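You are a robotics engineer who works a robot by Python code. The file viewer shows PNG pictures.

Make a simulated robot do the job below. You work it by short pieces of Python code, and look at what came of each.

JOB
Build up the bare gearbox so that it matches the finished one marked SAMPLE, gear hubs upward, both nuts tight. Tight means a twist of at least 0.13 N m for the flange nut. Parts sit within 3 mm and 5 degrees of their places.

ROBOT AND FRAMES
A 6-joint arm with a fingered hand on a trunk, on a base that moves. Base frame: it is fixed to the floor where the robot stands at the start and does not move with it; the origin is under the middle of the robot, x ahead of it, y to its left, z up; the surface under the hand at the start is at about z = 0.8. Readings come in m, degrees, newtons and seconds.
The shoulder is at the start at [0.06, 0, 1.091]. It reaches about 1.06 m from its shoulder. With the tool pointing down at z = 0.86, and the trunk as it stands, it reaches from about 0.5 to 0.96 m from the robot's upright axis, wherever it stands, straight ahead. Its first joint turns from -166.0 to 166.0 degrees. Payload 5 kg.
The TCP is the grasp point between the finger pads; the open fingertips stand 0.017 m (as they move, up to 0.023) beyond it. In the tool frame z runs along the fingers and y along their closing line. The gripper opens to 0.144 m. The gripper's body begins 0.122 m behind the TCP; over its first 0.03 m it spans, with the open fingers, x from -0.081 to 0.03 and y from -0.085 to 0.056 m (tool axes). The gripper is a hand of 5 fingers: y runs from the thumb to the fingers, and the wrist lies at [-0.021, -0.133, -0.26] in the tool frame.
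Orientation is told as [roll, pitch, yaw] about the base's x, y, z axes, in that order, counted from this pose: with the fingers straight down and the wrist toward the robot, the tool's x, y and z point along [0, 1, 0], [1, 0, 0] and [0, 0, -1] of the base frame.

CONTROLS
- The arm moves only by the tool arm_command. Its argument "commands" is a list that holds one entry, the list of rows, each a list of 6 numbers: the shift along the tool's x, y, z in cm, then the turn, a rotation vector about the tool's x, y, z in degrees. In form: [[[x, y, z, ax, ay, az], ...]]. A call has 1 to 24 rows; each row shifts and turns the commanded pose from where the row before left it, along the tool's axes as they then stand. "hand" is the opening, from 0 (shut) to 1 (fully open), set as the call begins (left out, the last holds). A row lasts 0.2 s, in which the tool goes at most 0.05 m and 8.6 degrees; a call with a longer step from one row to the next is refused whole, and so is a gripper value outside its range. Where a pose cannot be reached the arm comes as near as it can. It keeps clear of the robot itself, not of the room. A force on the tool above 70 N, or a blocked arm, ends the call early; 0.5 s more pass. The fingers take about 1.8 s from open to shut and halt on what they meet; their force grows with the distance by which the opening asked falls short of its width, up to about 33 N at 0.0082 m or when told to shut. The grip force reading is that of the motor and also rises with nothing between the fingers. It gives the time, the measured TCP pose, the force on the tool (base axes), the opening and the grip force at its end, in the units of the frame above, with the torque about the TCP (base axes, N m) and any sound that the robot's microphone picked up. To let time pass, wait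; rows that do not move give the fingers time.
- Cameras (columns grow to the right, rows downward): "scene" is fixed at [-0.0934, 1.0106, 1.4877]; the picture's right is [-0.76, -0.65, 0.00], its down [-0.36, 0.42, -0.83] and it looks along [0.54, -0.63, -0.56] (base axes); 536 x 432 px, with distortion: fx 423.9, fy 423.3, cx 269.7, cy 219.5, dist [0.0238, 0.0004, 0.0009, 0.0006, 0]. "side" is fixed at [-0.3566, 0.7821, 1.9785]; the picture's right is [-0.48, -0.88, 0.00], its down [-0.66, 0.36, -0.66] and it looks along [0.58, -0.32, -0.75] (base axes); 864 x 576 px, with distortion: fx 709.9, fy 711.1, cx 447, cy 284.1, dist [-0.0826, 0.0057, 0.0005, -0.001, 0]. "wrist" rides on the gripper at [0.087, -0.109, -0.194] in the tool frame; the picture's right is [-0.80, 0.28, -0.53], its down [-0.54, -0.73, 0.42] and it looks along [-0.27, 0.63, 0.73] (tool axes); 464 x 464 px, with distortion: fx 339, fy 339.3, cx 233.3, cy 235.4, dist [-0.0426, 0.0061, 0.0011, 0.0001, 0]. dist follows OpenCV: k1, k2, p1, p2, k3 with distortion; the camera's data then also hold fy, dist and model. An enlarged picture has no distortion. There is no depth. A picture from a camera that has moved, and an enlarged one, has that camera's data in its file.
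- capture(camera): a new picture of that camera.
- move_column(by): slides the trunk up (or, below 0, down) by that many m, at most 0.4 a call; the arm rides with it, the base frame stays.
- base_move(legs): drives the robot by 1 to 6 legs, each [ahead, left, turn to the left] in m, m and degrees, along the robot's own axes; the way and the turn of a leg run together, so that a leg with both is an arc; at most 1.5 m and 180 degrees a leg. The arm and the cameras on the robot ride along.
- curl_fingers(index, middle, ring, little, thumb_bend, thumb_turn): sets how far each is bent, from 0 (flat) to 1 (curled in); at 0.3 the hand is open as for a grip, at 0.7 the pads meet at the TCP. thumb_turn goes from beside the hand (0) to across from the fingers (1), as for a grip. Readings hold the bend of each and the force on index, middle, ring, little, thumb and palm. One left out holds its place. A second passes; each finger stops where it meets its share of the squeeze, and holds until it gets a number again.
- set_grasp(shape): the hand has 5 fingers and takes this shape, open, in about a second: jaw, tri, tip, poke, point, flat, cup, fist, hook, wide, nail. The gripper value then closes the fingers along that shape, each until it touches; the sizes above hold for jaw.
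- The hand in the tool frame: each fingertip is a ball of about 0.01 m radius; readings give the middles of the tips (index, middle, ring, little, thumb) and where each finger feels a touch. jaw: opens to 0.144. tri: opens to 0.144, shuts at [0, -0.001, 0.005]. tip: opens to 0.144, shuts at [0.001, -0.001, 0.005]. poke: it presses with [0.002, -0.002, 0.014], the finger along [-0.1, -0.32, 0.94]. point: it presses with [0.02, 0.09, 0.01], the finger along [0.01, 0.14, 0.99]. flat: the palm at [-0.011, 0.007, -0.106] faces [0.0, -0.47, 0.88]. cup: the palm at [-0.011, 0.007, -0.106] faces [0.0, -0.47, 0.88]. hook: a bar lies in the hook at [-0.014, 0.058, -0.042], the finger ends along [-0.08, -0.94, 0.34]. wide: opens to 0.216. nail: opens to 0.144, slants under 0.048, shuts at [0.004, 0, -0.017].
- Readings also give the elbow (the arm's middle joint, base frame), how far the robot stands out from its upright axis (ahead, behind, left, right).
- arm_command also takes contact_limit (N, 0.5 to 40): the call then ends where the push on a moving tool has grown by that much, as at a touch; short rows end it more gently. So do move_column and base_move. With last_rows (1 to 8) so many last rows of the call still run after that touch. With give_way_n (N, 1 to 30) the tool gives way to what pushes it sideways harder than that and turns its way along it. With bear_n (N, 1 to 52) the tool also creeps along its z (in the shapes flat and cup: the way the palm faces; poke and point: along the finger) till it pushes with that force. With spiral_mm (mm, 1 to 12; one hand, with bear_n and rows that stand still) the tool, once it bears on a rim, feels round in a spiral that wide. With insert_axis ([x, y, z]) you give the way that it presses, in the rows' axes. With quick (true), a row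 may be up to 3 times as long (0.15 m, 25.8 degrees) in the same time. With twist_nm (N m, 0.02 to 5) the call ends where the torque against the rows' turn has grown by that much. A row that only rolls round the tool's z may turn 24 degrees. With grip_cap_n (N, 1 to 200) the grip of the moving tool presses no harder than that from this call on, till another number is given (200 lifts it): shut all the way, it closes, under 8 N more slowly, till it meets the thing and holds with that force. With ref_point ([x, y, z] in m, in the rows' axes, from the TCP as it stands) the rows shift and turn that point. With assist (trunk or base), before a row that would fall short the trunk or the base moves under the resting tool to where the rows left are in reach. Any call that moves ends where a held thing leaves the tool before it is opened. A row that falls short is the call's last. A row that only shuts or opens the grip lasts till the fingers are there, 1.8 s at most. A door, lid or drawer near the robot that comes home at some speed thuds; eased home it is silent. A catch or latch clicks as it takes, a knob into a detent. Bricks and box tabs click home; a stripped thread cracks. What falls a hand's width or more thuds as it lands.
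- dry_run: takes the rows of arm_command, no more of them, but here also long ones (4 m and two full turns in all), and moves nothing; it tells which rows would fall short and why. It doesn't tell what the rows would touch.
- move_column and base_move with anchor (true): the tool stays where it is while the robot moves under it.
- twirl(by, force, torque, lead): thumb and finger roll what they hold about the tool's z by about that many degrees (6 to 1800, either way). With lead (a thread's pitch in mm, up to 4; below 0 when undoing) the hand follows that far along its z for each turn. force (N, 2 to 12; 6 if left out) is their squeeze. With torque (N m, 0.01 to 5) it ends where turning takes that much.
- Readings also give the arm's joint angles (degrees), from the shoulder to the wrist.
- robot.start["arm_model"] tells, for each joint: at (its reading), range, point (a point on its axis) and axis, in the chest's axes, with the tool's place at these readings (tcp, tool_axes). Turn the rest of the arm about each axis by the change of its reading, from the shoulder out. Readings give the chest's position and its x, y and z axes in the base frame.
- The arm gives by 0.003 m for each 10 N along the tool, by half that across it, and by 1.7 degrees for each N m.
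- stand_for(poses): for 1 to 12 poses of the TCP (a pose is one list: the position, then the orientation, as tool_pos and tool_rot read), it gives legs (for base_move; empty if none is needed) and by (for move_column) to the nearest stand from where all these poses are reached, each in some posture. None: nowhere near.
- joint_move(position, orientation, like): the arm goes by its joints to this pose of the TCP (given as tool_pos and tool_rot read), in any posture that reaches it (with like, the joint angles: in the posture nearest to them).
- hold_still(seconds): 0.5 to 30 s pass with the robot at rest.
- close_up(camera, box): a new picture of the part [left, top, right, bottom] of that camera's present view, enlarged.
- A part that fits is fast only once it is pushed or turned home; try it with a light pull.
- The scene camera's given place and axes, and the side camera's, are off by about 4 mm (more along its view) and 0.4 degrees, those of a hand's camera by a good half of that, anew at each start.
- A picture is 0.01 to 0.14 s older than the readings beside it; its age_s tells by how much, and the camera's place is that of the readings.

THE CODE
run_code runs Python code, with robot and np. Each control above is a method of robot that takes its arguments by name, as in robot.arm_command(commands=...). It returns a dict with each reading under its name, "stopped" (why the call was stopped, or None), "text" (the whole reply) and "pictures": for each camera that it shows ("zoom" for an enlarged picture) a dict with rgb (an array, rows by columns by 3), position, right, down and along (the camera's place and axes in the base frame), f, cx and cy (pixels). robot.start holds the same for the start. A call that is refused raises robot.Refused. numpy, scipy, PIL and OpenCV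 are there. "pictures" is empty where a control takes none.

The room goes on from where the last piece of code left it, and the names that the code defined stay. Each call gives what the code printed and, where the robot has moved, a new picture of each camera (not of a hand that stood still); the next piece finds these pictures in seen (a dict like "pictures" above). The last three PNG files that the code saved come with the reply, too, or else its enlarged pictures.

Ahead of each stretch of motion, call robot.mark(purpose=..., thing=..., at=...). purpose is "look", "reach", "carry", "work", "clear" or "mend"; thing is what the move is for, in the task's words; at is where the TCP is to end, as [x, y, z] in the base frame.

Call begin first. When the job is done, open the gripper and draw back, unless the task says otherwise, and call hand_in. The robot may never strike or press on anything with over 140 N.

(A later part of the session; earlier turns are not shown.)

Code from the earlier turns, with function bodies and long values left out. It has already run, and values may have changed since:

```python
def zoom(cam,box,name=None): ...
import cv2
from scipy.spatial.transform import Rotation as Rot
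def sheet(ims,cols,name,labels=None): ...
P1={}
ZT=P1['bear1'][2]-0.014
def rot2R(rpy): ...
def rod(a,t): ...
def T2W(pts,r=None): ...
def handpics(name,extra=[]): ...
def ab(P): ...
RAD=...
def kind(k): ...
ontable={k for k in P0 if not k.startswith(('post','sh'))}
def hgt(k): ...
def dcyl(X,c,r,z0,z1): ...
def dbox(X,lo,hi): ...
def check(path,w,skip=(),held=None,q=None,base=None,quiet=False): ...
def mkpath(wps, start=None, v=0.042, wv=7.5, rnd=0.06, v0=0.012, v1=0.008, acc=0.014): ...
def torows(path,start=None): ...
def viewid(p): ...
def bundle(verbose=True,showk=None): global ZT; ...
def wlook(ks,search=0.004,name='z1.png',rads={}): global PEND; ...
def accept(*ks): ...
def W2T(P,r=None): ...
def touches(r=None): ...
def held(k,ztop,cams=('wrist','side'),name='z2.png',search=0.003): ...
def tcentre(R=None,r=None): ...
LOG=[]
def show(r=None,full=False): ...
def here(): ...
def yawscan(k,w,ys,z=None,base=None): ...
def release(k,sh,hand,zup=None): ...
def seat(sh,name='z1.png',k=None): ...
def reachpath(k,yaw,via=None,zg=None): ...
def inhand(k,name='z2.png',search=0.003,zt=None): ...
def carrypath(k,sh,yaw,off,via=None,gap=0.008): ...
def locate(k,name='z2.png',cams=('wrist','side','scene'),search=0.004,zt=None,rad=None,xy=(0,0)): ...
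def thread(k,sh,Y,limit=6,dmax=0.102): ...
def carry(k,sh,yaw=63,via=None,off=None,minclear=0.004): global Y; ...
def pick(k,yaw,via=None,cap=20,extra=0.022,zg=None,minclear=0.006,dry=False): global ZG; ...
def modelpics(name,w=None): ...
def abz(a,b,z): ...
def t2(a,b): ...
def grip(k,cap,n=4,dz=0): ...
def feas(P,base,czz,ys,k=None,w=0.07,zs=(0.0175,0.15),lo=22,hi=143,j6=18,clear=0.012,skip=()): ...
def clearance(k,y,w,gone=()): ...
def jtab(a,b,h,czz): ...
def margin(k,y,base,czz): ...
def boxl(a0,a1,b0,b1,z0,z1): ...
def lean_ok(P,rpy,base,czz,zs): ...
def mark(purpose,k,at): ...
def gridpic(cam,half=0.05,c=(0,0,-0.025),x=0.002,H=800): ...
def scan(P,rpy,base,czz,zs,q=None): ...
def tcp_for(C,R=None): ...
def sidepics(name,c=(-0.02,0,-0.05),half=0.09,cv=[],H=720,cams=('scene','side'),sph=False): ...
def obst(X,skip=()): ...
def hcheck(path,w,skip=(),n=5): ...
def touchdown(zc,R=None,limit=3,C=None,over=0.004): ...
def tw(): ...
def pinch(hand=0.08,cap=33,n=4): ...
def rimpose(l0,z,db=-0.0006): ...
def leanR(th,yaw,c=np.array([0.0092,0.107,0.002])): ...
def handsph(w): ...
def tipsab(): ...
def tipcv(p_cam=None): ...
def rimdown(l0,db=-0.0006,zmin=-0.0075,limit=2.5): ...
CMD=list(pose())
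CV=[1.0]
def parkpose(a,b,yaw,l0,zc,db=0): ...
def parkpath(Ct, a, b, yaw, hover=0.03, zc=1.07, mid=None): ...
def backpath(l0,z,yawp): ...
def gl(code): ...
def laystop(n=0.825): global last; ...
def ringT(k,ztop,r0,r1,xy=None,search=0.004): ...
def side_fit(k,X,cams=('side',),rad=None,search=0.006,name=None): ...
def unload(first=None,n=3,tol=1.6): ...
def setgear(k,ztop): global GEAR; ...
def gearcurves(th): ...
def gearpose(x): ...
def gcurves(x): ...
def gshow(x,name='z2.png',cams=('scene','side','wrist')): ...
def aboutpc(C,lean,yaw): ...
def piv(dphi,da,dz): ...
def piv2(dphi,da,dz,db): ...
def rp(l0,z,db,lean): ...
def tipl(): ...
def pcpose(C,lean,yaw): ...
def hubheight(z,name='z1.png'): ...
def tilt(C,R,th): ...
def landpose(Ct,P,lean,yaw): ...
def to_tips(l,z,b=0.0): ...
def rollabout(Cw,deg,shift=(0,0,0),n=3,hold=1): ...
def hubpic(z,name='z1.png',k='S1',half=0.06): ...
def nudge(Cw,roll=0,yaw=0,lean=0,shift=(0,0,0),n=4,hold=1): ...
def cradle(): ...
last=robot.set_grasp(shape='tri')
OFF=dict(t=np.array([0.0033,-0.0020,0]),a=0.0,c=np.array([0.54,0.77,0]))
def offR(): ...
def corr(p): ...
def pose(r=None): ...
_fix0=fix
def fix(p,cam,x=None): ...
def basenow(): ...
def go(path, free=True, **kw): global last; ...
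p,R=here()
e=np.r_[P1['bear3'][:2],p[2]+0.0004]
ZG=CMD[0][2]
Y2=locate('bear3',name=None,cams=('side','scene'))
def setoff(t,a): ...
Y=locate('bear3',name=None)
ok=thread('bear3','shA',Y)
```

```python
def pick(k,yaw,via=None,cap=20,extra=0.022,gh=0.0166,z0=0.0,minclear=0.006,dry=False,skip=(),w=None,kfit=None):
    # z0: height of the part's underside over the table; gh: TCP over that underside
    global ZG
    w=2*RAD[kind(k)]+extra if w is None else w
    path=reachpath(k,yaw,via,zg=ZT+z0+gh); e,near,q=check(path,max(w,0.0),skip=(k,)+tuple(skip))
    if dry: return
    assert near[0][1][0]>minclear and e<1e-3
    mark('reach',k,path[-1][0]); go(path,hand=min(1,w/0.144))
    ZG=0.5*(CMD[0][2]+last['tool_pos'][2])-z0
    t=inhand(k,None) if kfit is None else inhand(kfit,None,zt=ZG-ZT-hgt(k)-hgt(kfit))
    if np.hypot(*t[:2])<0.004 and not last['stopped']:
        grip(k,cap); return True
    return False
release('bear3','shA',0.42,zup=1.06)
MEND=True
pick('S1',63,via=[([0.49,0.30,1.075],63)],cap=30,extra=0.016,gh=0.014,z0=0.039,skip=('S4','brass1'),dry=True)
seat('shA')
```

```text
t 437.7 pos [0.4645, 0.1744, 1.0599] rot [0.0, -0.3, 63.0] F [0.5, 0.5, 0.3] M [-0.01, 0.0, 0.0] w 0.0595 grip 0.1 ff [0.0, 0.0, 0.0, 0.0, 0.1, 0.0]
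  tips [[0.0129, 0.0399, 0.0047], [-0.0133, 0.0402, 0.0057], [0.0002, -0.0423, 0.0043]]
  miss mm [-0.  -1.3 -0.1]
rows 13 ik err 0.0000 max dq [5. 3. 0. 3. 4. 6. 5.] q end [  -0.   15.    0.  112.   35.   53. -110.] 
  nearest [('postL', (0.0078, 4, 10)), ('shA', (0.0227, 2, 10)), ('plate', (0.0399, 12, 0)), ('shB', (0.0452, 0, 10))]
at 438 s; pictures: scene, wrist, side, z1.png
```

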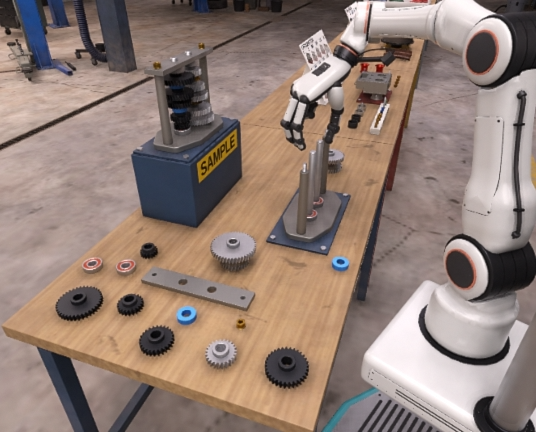

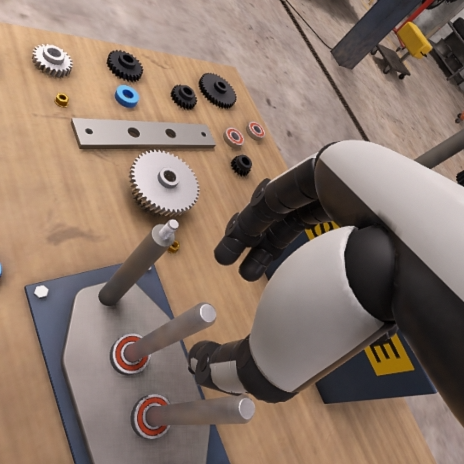

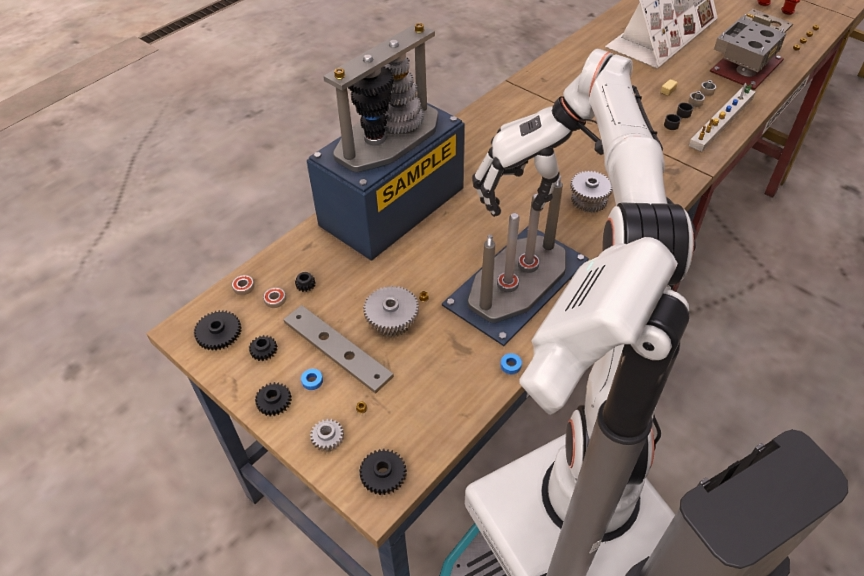

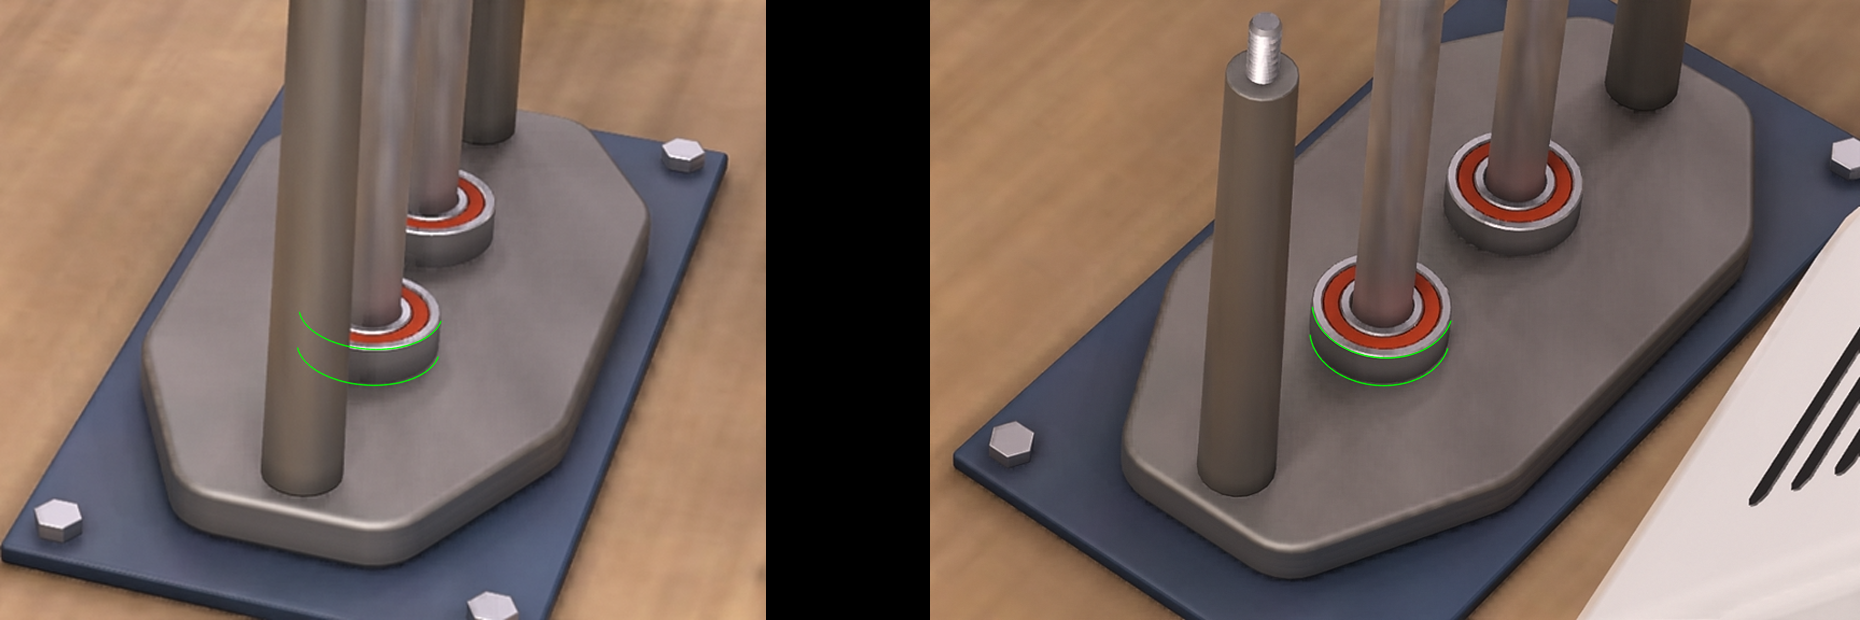

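```python
a=zoom('scene',[130,35,260,150]); b_=zoom('side',[300,15,470,175])
sheet([cv2.resize(a['rgb'],None,fx=800/a['rgb'].shape[0],fy=800/a['rgb'].shape[0],interpolation=cv2.INTER_CUBIC)[:,:900],cv2.resize(b_['rgb'],None,fx=800/b_['rgb'].shape[0],fy=800/b_['rgb'].shape[0],interpolation=cv2.INTER_CUBIC)[:,:900]],2,'z1.png')
```

```text
at 438 s; pictures: z1.png
```

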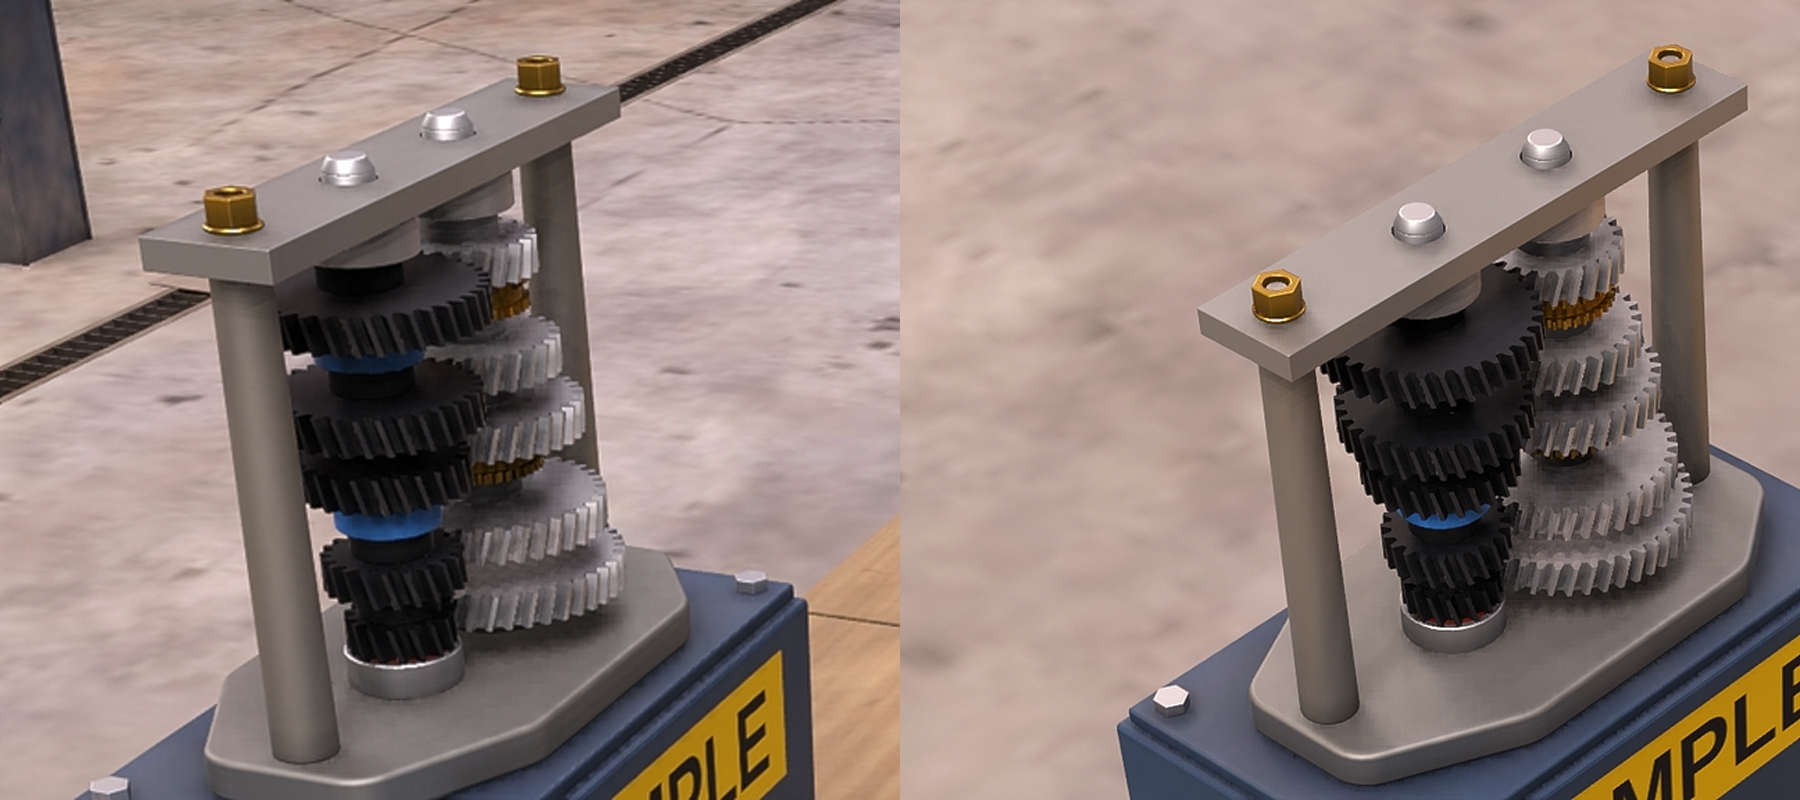

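```python
ok=pick('S1',63,via=[([0.505,0.39,1.08],63)],cap=30,extra=0.016,gh=0.014,z0=0.039,skip=('S4','brass1')); print(ok,ZG)
```

```text
rows 14 ik err 0.0000 max dq [5. 2. 0. 4. 4. 6. 5.] q end [  -0.   15.    0.  112.   35.   53. -110.] 
  nearest [('shA', (0.0214, 2, 10)), ('postL', (0.0272, 4, 10)), ('plate', (0.0399, 13, 0)), ('shB', (0.0453, 0, 10))]
t 441.0 pos [0.5109, 0.4347, 0.8517] rot [0.0, 0.1, 63.5] F [0.0, -0.3, -0.9] M [0.01, 0.02, 0.02] w 0.1305 grip 0.0 ff [0.1, 0.1, 0.0, 0.0, 0.0, 0.0]
  tips [[0.0136, 0.0752, 0.0061], [-0.0121, 0.0749, 0.0058], [0.0007, -0.0761, 0.0047]]
  miss mm [ 0.9  2.1 -1.4]
in tool mm [ -1.   -1.9 -11.9] [10.5, 11.3, 16.5]
t 443.1 pos [0.51, 0.4327, 0.8517] rot [0.0, 0.2, 63.3] F [-0.2, -1.8, 0.3] M [-0.06, 0.03, -0.02] w 0.1018 grip 30.0 ff [13.0, 13.6, 0.0, 0.1, 28.3, 0.0]
  tips [[0.0134, 0.0585, 0.006], [-0.0117, 0.0585, 0.0045], [0.0008, -0.063, 0.0051]]
  >> mean force: [-0.25, -0.69, -0.18]
  >> touch: [[0.0122, 0.0519, 0.0058], [-0.0105, 0.0525, 0.0051], -, -, [-0.0006, -0.0556, 0.0052]]
  miss mm [-0.3 -0.7 -0.9]
touch centre mm [-0.6 -1.1] radius 54.5
True 0.8131467764168873
at 443 s; pictures: scene, wrist, side, 893_zoom.png
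```

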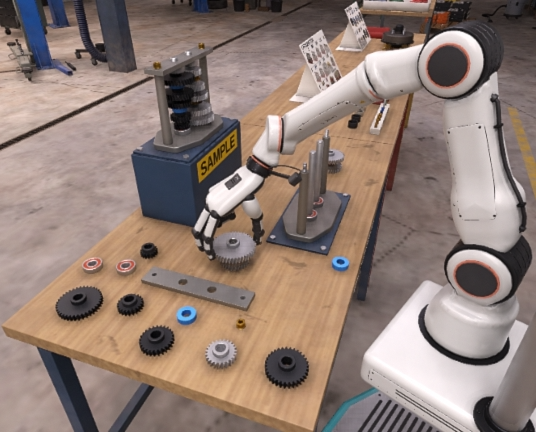

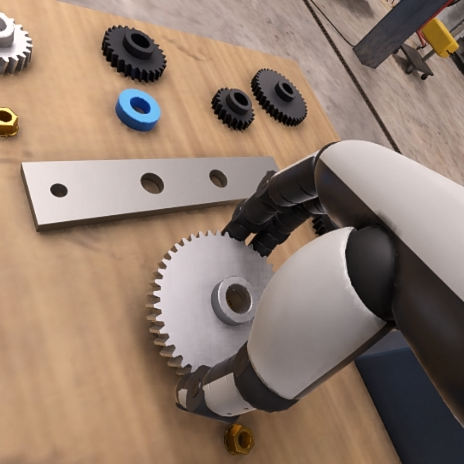

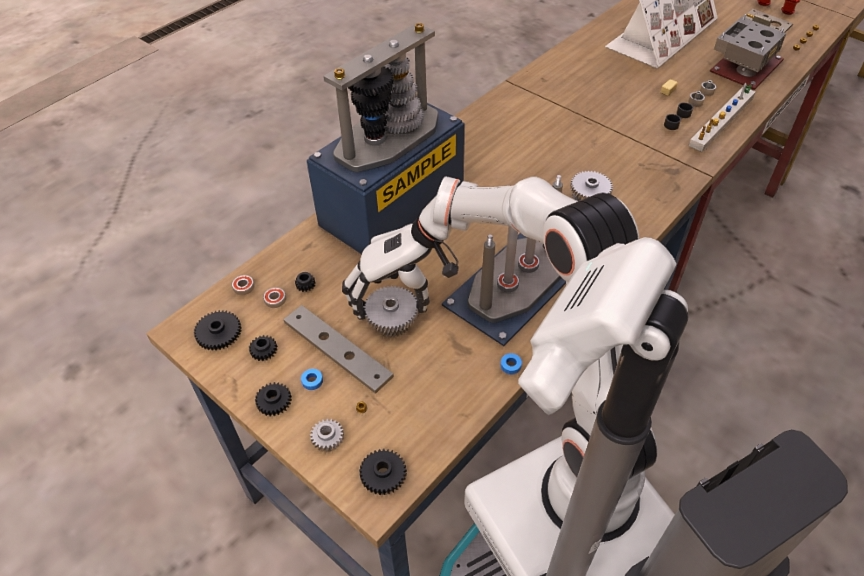

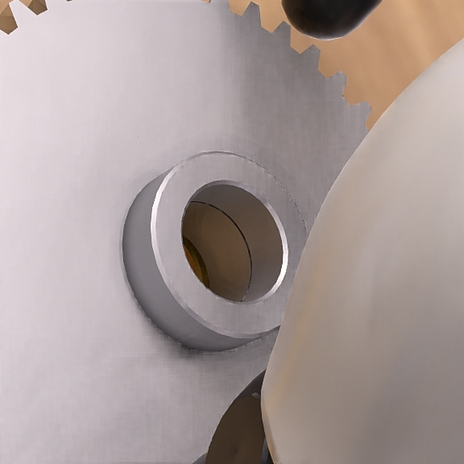

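```python
p=here()[0]
carry('S1','shB',yaw=63,via=[([p[0],p[1],1.0],63),([p[0]-0.003,p[1]-0.07,1.085],63)],off=np.array([-0.0006,-0.0014,0]),minclear=0.002)
```

```text
rows 17 ik err 0.0000 max dq [5. 3. 0. 4. 4. 6. 5.] q end [  35.   20.    0.   77.    2.  109. -136.] 
  nearest [('shA', (0.0075, 16, 37)), ('postR', (0.0166, 16, 45)), ('S4', (0.0242, 0, 35)), ('postL', (0.031, 10, 50))]
t 447.2 pos [0.4895, 0.1064, 1.0499] rot [0.1, 0.1, 63.3] F [0.1, 0.9, -8.9] M [0.01, 0.01, 0.0] w 0.1026 grip 30.4 ff [13.0, 14.2, 0.1, 0.0, 27.0, 0.0]
  >> touch: [[0.0121, 0.052, 0.0054], [-0.0111, 0.0532, 0.0061], -, -, [-0.0008, -0.0542, 0.0051]]
  miss mm [-2.  -1.  -0.2]
located [0.4915 0.1049 1.0614] in tool mm [ -1.6   0.9 -11.5] ['wrist', 'side', 'scene'] [0.8 0.  0.3]
off shaft mm [ 0.   0.6 32.3]
at 447 s; pictures: scene, wrist, side, z2.png
```

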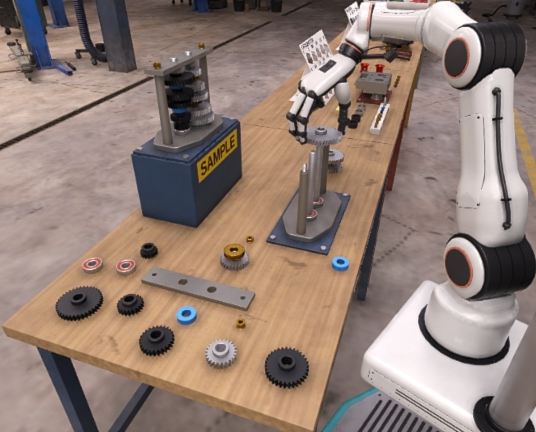

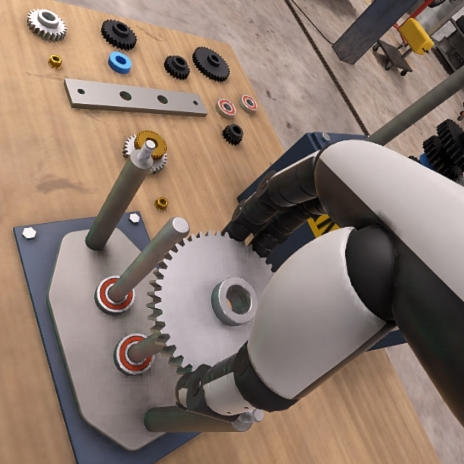

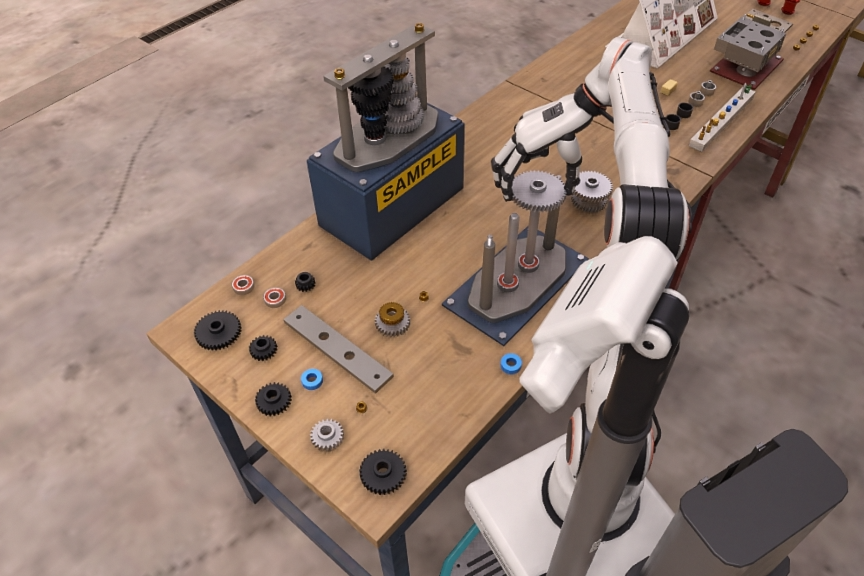

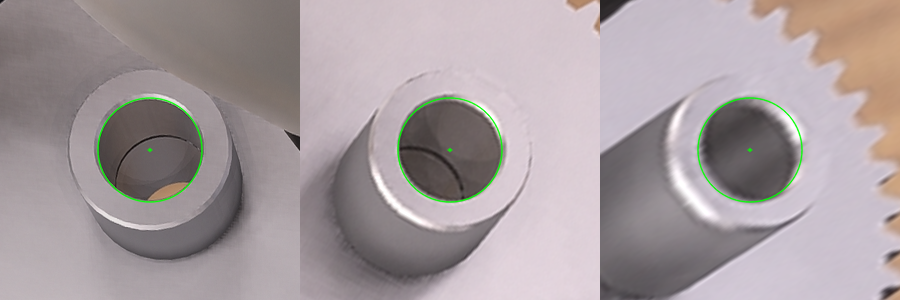

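```python
ok=thread('S1','shB',Y); print(ok)
if ok:
    release('S1','shB',0.79,zup=1.065); seat('shB')
    print(P1['K1']); MEND=False
    for yw in (20,30,40,50): pick('K1',yw,via=[([0.54,0.30,1.09],55),([0.62,0.48,1.03],40)],extra=0.018,dry=True)
```

```text
rows 10 ik err 0.0000 max dq [0. 1. 0. 2. 1. 3. 0.] q end [  35.   23.    0.   90.   10.   91. -138.] 
  nearest [('shA', (0.0139, 9, 4)), ('postR', (0.0173, 9, 19)), ('on_bear3', (0.0712, 9, 0)), ('postL', (0.0774, 7, 2))]
t 452.6 pos [0.4904, 0.105, 0.9246] rot [0.2, 0.1, 63.4] F [0.2, -0.1, -9.8] M [0.0, 0.02, -0.03] w 0.1026 grip 29.9 ff [13.0, 14.6, 0.1, 0.0, 26.3, 0.0]
  >> touch: [[0.0122, 0.0512, 0.006], [-0.0113, 0.0521, 0.0058], -, -, [-0.0016, -0.0544, 0.0043]]
  miss mm [-0.3 -1.3 -2.5]
left to slide mm 70.9
True
t 455.3 pos [0.4903, 0.1075, 1.0651] rot [0.1, 0.1, 63.3] F [-0.5, 0.0, 0.4] M [0.0, -0.04, -0.01] w 0.1179 grip 0.1 ff [0.0, 0.0, 0.0, 0.0, 0.1, 0.0]
  tips [[0.0122, 0.0666, 0.0059], [-0.0124, 0.0673, 0.0065], [0.0002, -0.0674, 0.0055]]
  miss mm [-0.4  1.2  0.1]
[0.70095414 0.55225373 0.82518689]
rows 19 ik err 0.0000 max dq [ 5.  4.  0.  2.  5.  7. 12.] q end [-17.  38.   0.  82.  -2.  26. -13.] 
  nearest [('shB', (0.0224, 1, 10)), ('bear2', (0.0302, 17, 0)), ('shA', (0.0306, 0, 0)), ('plate', (0.0388, 18, 11))]
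rows 19 ik err 0.0000 max dq [5. 5. 0. 3. 3. 7. 9.] q end [-15.  40.   0.  80.  14.  29. -39.] 
  nearest [('shB', (0.0224, 1, 10)), ('bear2', (0.0227, 17, 0)), ('shA', (0.0306, 0, 0)), ('plate', (0.0467, 18, 11))]
rows 19 ik err 0.0000 max dq [5. 5. 0. 4. 4. 7. 9.] q end [-13.  41.   0.  77.  22.  36. -59.] 
  nearest [('bear2', (0.0154, 17, 0)), ('shB', (0.0224, 1, 10)), ('shA', (0.0306, 0, 0)), ('sample', (0.0356, 18, 47))]
rows 19 ik err 0.0000 max dq [5. 6. 0. 5. 3. 7. 9.] q end [-12.  44.   0.  73.  25.  45. -74.] 
  nearest [('bear2', (0.0086, 17, 0)), ('sample', (0.0188, 18, 46)), ('shB', (0.0224, 1, 10)), ('shA', (0.0306, 0, 0))]
at 455 s; pictures: scene, wrist, side, z1.png
```

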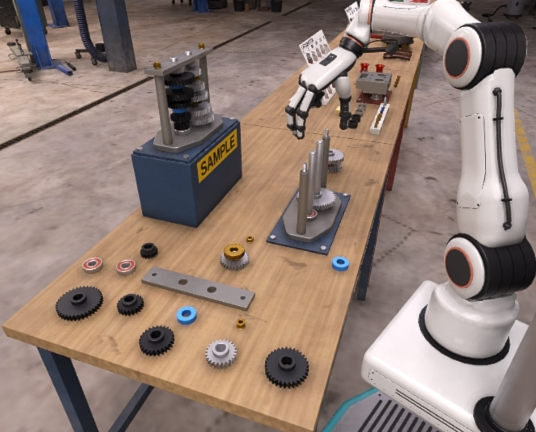

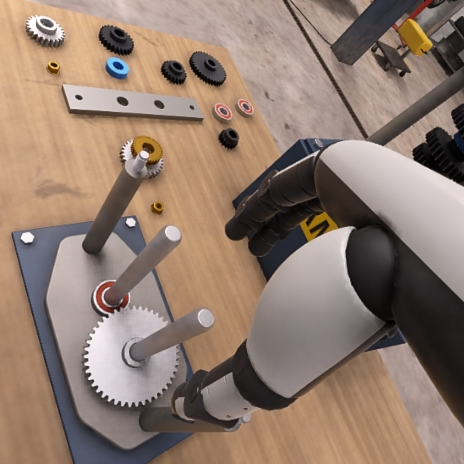

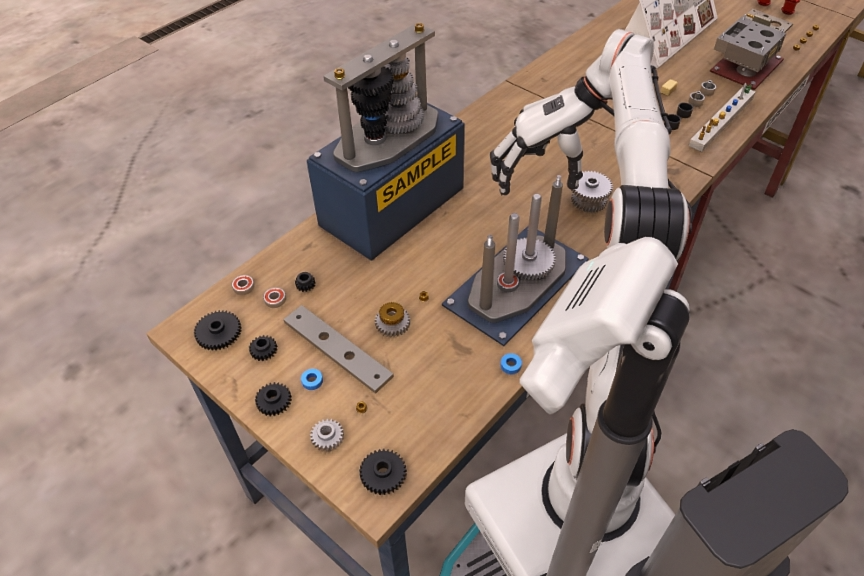

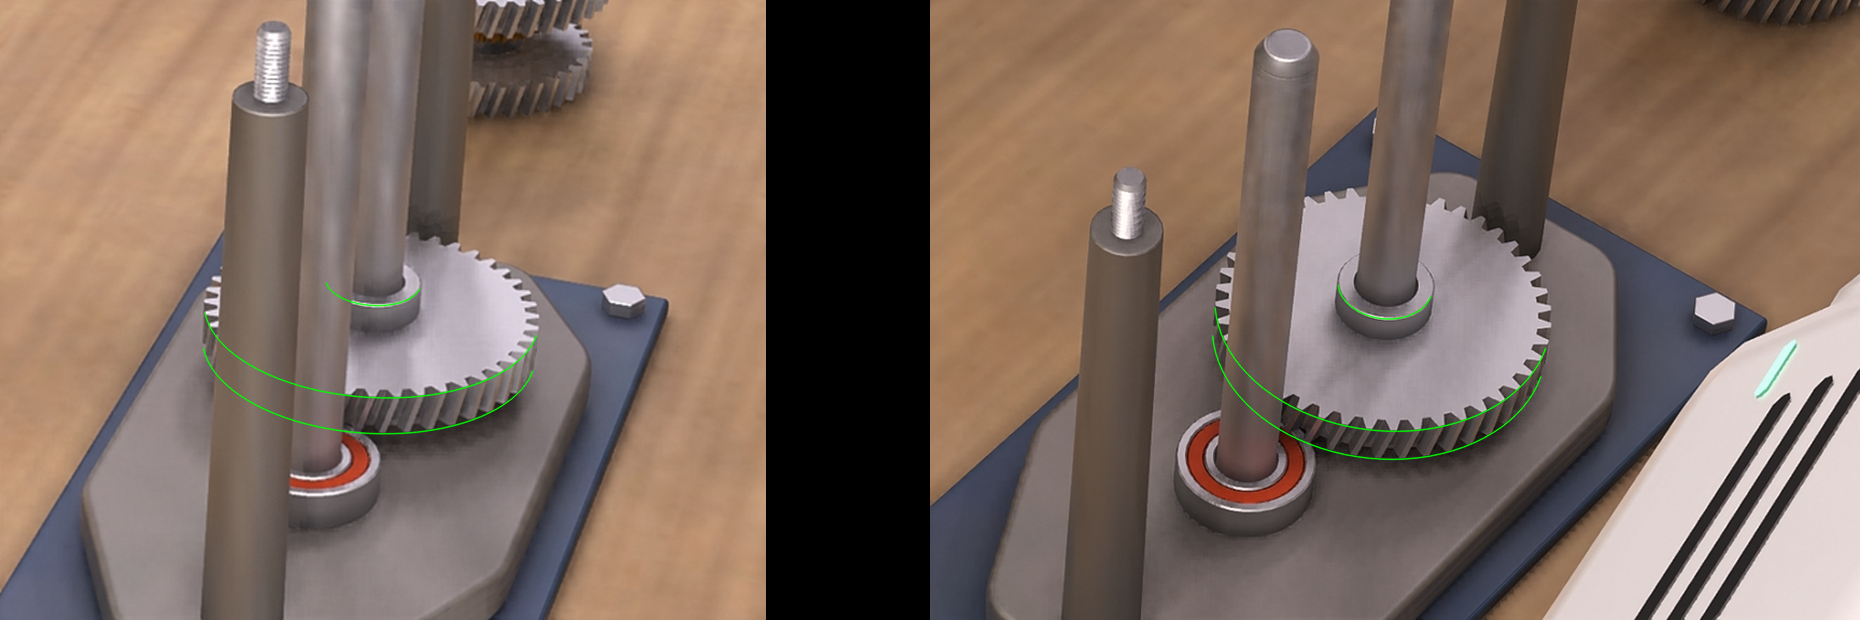

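```python
ok=pick('K1',33,via=[([0.54,0.30,1.09],55),([0.63,0.48,1.03],40)],cap=20,extra=0.018); print(ok)
if ok:
    p=here()[0]
    carry('K1','shA',yaw=63,via=[([p[0],p[1],0.96],33),([0.61,0.44,1.075],45)],minclear=0.002)
```

```text
rows 19 ik err 0.0000 max dq [5. 4. 0. 2. 3. 6. 8.] q end [-15.  40.   0.  80.  17.  31. -45.] 
  nearest [('bear2', (0.0205, 17, 0)), ('shB', (0.0224, 1, 10)), ('shA', (0.0306, 0, 0)), ('sample', (0.0464, 17, 47))]
t 460.1 pos [0.6999, 0.553, 0.8166] rot [0.1, 0.0, 33.4] F [-0.6, 0.4, 1.1] M [-0.02, 0.02, -0.03] w 0.0625 grip 0.0 ff [0.0, 0.1, 0.0, 0.1, 0.7, 0.0]
  tips [[0.0115, 0.041, 0.0048], [-0.0121, 0.0411, 0.0051], [-0.0001, -0.0422, 0.0034]]
  >> touch: [-, -, -, -, [0.0051, -0.0479, 0.0167]]
  miss mm [ 1.3 -1.9 -0.1]
in tool mm [ 1.   0.6 -8.5] [10.3, 16.5]
t 461.9 pos [0.6998, 0.5527, 0.8166] rot [0.0, -0.1, 33.4] F [0.4, 1.2, 0.2] M [0.01, 0.0, 0.04] w 0.031 grip 20.1 ff [7.9, 10.0, 0.0, 0.0, 17.4, 0.0]
  tips [[0.0132, 0.0229, 0.005], [-0.0132, 0.0246, 0.0053], [0.0004, -0.0255, 0.0048]]
  >> mean force: [-0.04, -0.04, 1.16]
  >> touch: [[0.0083, 0.0181, 0.0055], [-0.0095, 0.0175, 0.0054], -, -, [0.0022, -0.0172, 0.0037]]
  miss mm [ 0.8 -1.5 -0.1]
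touch centre mm [-0.   1.4] radius 18.7
True
rows 19 ik err 0.0000 max dq [5. 4. 0. 2. 4. 6. 8.] q end [  30.    9.    0.   90.    5.  102. -130.] 
  nearest [('shA', (0.0033, 18, 44)), ('bear2', (0.0208, 0, 0)), ('postL', (0.0345, 18, 0)), ('shB', (0.0412, 18, 10))]
t 466.8 pos [0.4642, 0.1782, 1.0534] rot [-0.2, 0.1, 63.1] F [-0.2, 0.1, -1.7] M [-0.01, -0.03, 0.0] w 0.0302 grip 19.8 ff [7.9, 10.5, 0.1, 0.0, 16.6, 0.0]
  >> touch: [[0.0079, 0.0176, 0.0047], [-0.0092, 0.0168, 0.0047], -, -, [0.0014, -0.0178, 0.0044]]
  miss mm [-0.2  1.4 -0.2]
located [0.4636 0.1773 1.0618] in tool mm [ 1.2 -0.1 -8.4] ['wrist', 'side', 'scene'] [1.1 0.1 0.3]
off shaft mm [-1.8  2.7 32.7]
at 467 s; pictures: scene, wrist, side, z2.png
```

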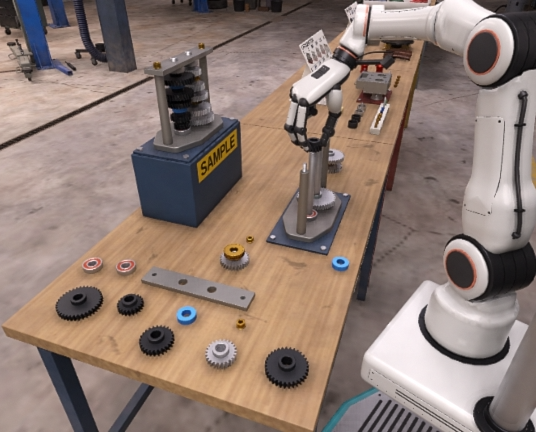

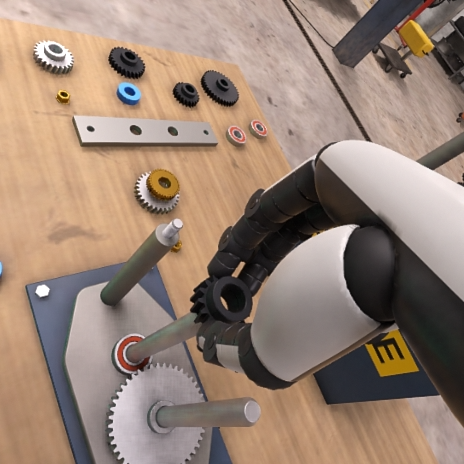

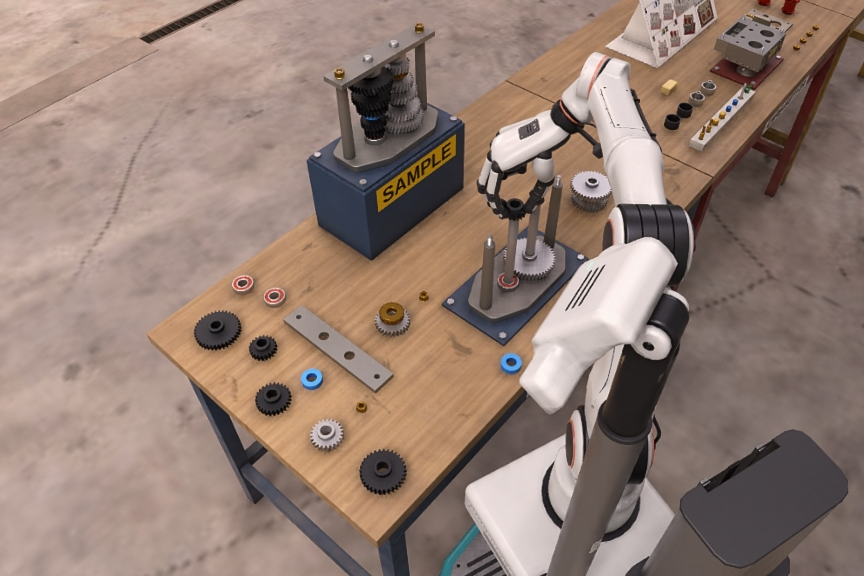

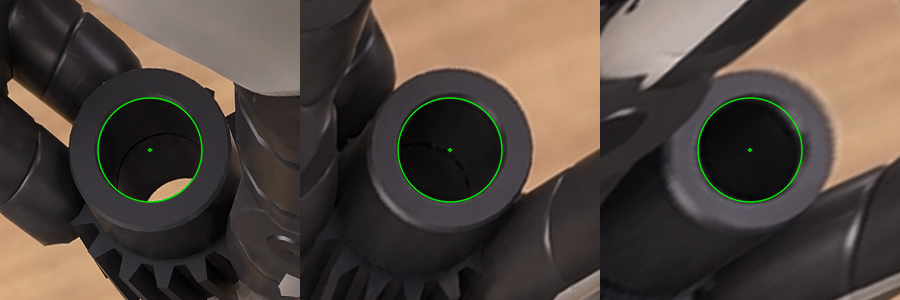

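```python
ok=thread('K1','shA',Y); print(ok)
if ok:
    release('K1','shA',0.36,zup=1.06); seat('shA')
    for yw in (-20,0,10,20,30): print(yw); pick('S2',yw,via=[([0.53,0.03,1.09],0.5*(63+yw)),([0.60,-0.12,1.07],yw+5)],extra=0.018,gh=0.014,z0=0.039,skip=('S3','brass2'),dry=True)
```

```text
rows 10 ik err 0.0000 max dq [0. 1. 0. 2. 1. 3. 1.] q end [  31.   14.    0.  102.   15.   85. -134.] 
  nearest [('shB', (0.0162, 9, 19)), ('postL', (0.0188, 8, 2)), ('on_S1', (0.055, 9, 10)), ('postR', (0.0631, 9, 30))]
t 472.3 pos [0.4643, 0.1754, 0.9295] rot [-0.1, 0.1, 63.1] F [-0.2, -0.4, -1.7] M [-0.02, -0.02, -0.01] w 0.0311 grip 20.2 ff [8.4, 11.0, 0.0, 0.0, 17.0, 0.0]
  >> touch: [[0.0076, 0.0168, 0.0051], [-0.0089, 0.0177, 0.0049], -, -, [0.001, -0.0182, 0.004]]
  miss mm [-1.9  0.7  2.4]
left to slide mm 72.7
True
t 475.4 pos [0.4661, 0.1737, 1.0624] rot [0.1, -0.1, 63.0] F [-0.6, -0.8, -0.3] M [-0.01, -0.01, -0.02] w 0.0531 grip 0.1 ff [0.0, 0.0, 0.0, 0.0, 0.0, 0.0]
  tips [[0.0119, 0.0359, 0.0054], [-0.0122, 0.0362, 0.0051], [0.0008, -0.0374, 0.0042]]
  miss mm [-0.1 -1.   2.4]
-20
rows 19 ik err 0.0000 max dq [2. 4. 0. 4. 3. 5. 9.] q end [ 41.  44.   0.  68.  12.  41. -47.] 
  nearest [('shB', (0.0418, 0, 10)), ('shA', (0.0443, 1, 0)), ('postL', (0.0454, 0, 0)), ('postR', (0.0533, 18, 32))]
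0
rows 17 ik err 0.0000 max dq [2. 5. 0. 6. 3. 5. 7.] q end [ 44.  50.   0.  57.  18.  58. -77.] 
  nearest [('shB', (0.0412, 0, 10)), ('shA', (0.0429, 1, 0)), ('postL', (0.0469, 0, 0)), ('postR', (0.0588, 4, 10))]
10
rows 17 ik err 0.0000 max dq [2. 6. 0. 8. 3. 5. 5.] q end [ 45.  55.   0.  49.  16.  69. -88.] 
  nearest [('shB', (0.0409, 0, 10)), ('shA', (0.0423, 1, 0)), ('postL', (0.0472, 0, 0)), ('postR', (0.057, 3, 10))]
20
rows 17 ik err 0.6413 max dq [ 2. 15.  0. 15. 39. 23. 27.] q end [  46.   97.    0.    2.  -76.  164. -167.] 
  nearest [('shB', (0.0406, 0, 10)), ('shA', (0.0418, 1, 0)), ('postL', (0.0468, 0, 0)), ('postR', (0.0549, 3, 10))]
30
rows 17 ik err 0.0209 max dq [ 2. 11.  0. 18.  4.  7.  3.] q end [  46.   72.    0.   17.    6.   98. -109.] 
  nearest [('shB', (0.0403, 0, 10)), ('shA', (0.0413, 1, 0)), ('postL', (0.0464, 0, 0)), ('postR', (0.0528, 3, 10))]
at 475 s; pictures: scene, wrist, side, z1.png
```

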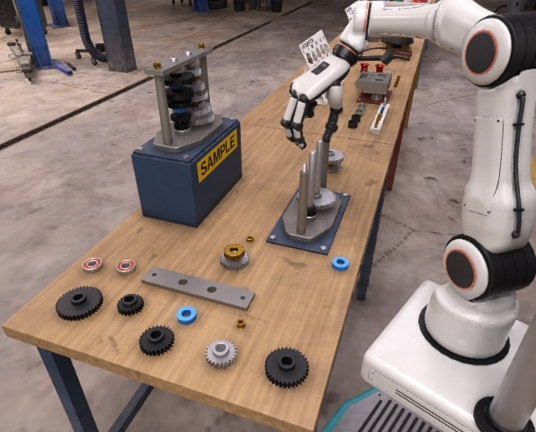

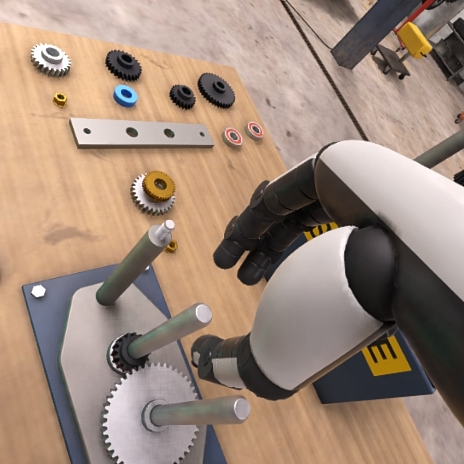

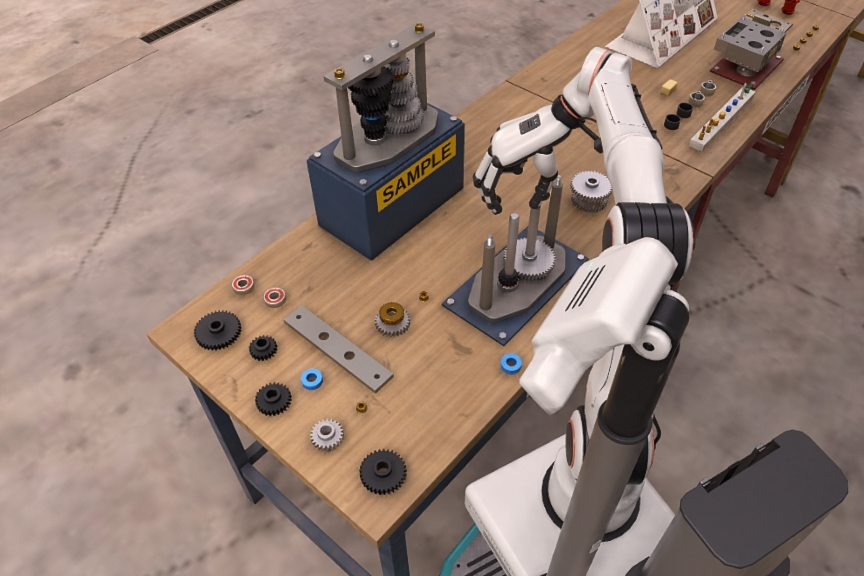

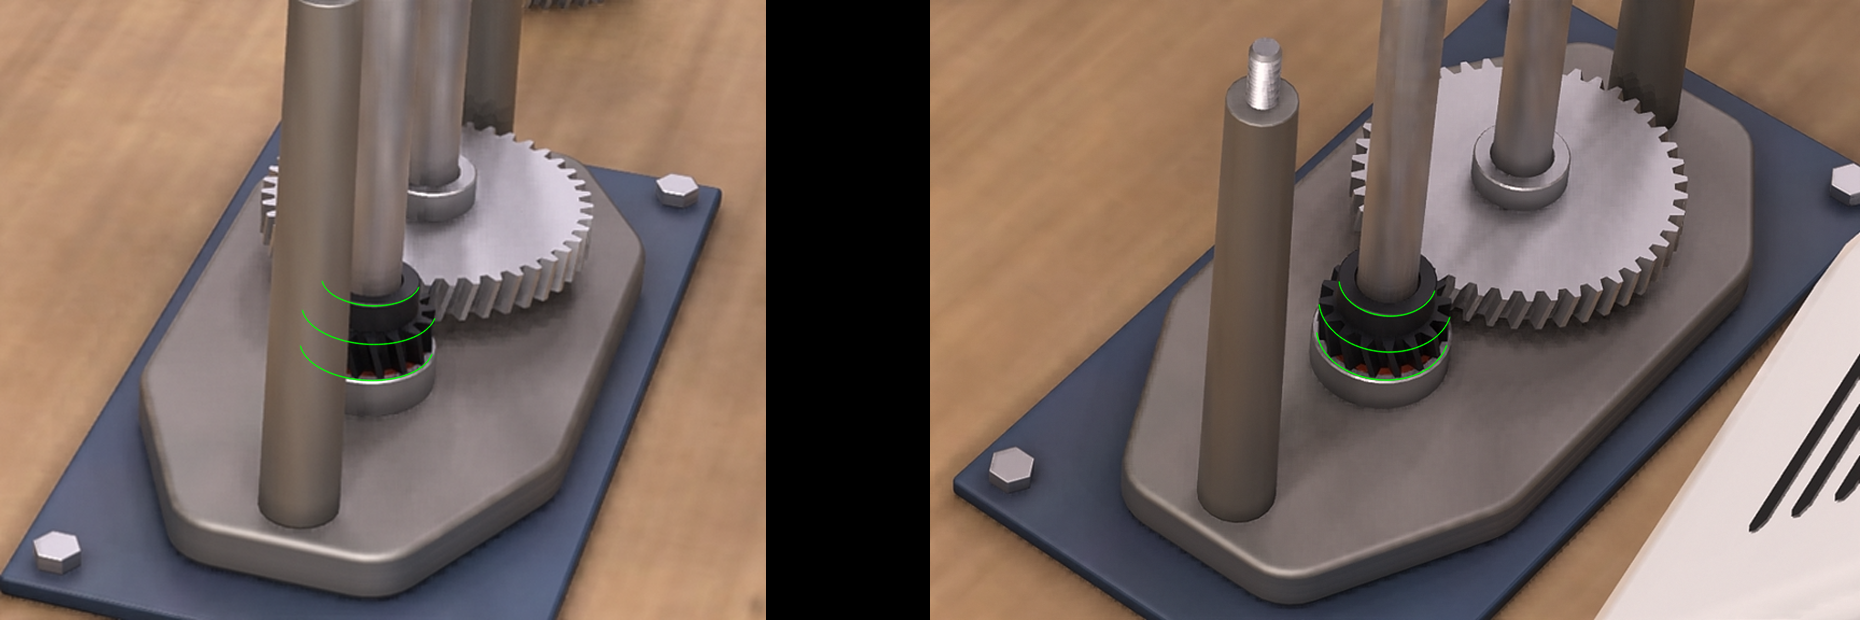

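```python
MEND=True
ok=pick('S2',-3,via=[([0.53,0.03,1.09],28),([0.60,-0.12,1.06],0)],cap=30,extra=0.018,gh=0.014,z0=0.039,skip=('S3','brass2')); print(ok)
if ok:
    p=here()[0]
    carry('S2','shB',yaw=63,via=[([p[0],p[1],0.99],-3),([0.595,-0.11,1.085],4),([0.53,0.02,1.085],38)],off=np.array([-0.0006,-0.0008,0]),minclear=0.002)
```

```text
rows 17 ik err 0.0000 max dq [2. 5. 0. 6. 3. 4. 7.] q end [ 44.  49.   0.  59.  18.  55. -73.] 
  nearest [('shB', (0.0415, 0, 10)), ('shA', (0.0433, 1, 0)), ('postL', (0.0465, 0, 0)), ('postR', (0.0596, 4, 10))]
t 479.8 pos [0.6211, -0.1612, 0.8528] rot [0.0, -0.1, -2.6] F [0.2, 0.3, -0.4] M [0.0, 0.01, 0.0] w 0.1182 grip 0.1 ff [0.0, 0.1, 0.0, 0.0, 0.0, 0.0]
  tips [[0.0122, 0.0702, 0.0051], [-0.0125, 0.07, 0.0066], [-0.0002, -0.0709, 0.0036]]
  miss mm [-0.4  0.1 -0.3]
in tool mm [ -1.   -1.5 -11.2] [10.3, 11.1, 16.5]
t 481.9 pos [0.6213, -0.1609, 0.8526] rot [0.1, -0.1, -2.6] F [-0.2, 0.8, -0.5] M [-0.01, 0.01, -0.04] w 0.085 grip 30.3 ff [16.2, 14.3, 0.1, 0.1, 29.3, 0.0]
  tips [[0.0139, 0.0516, 0.0055], [-0.0126, 0.0533, 0.0056], [0.0001, -0.0558, 0.0041]]
  >> mean force: [0.33, 0.2, 0.14]
  >> touch: [[0.0106, 0.0446, 0.0062], [-0.0114, 0.0462, 0.0051], -, -, [-0.0019, -0.0477, 0.0049]]
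  miss mm [-0.1  0.4 -0.4]
touch centre mm [-3.7 -0.5] radius 47.3
True
rows 18 ik err 0.0000 max dq [2. 4. 0. 5. 3. 6. 8.] q end [  35.   19.    0.   77.    2.  109. -136.] 
  nearest [('shA', (0.0138, 17, 37)), ('postR', (0.0225, 17, 45)), ('S3', (0.0227, 0, 47)), ('shB', (0.0257, 17, 45))]
t 486.0 pos [0.4911, 0.1075, 1.0507] rot [0.0, -0.2, 63.3] F [-0.2, 0.0, -8.8] M [-0.02, 0.03, -0.01] w 0.0833 grip 30.5 ff [15.8, 13.8, 0.1, 0.0, 28.5, 0.1]
  >> touch: [[0.011, 0.0455, 0.005], [-0.0114, 0.0456, 0.0061], -, -, [-0.0024, -0.0484, 0.0038]]
  miss mm [-0.1  0.7 -0.2]
located [0.4928 0.1051 1.0605] in tool mm [-1.7 -0.  -9.8] ['wrist', 'side', 'scene'] [0.3 0.1 0.2]
off shaft mm [ 1.2  0.8 31.4]
at 486 s; pictures: scene, wrist, side, z2.png
```

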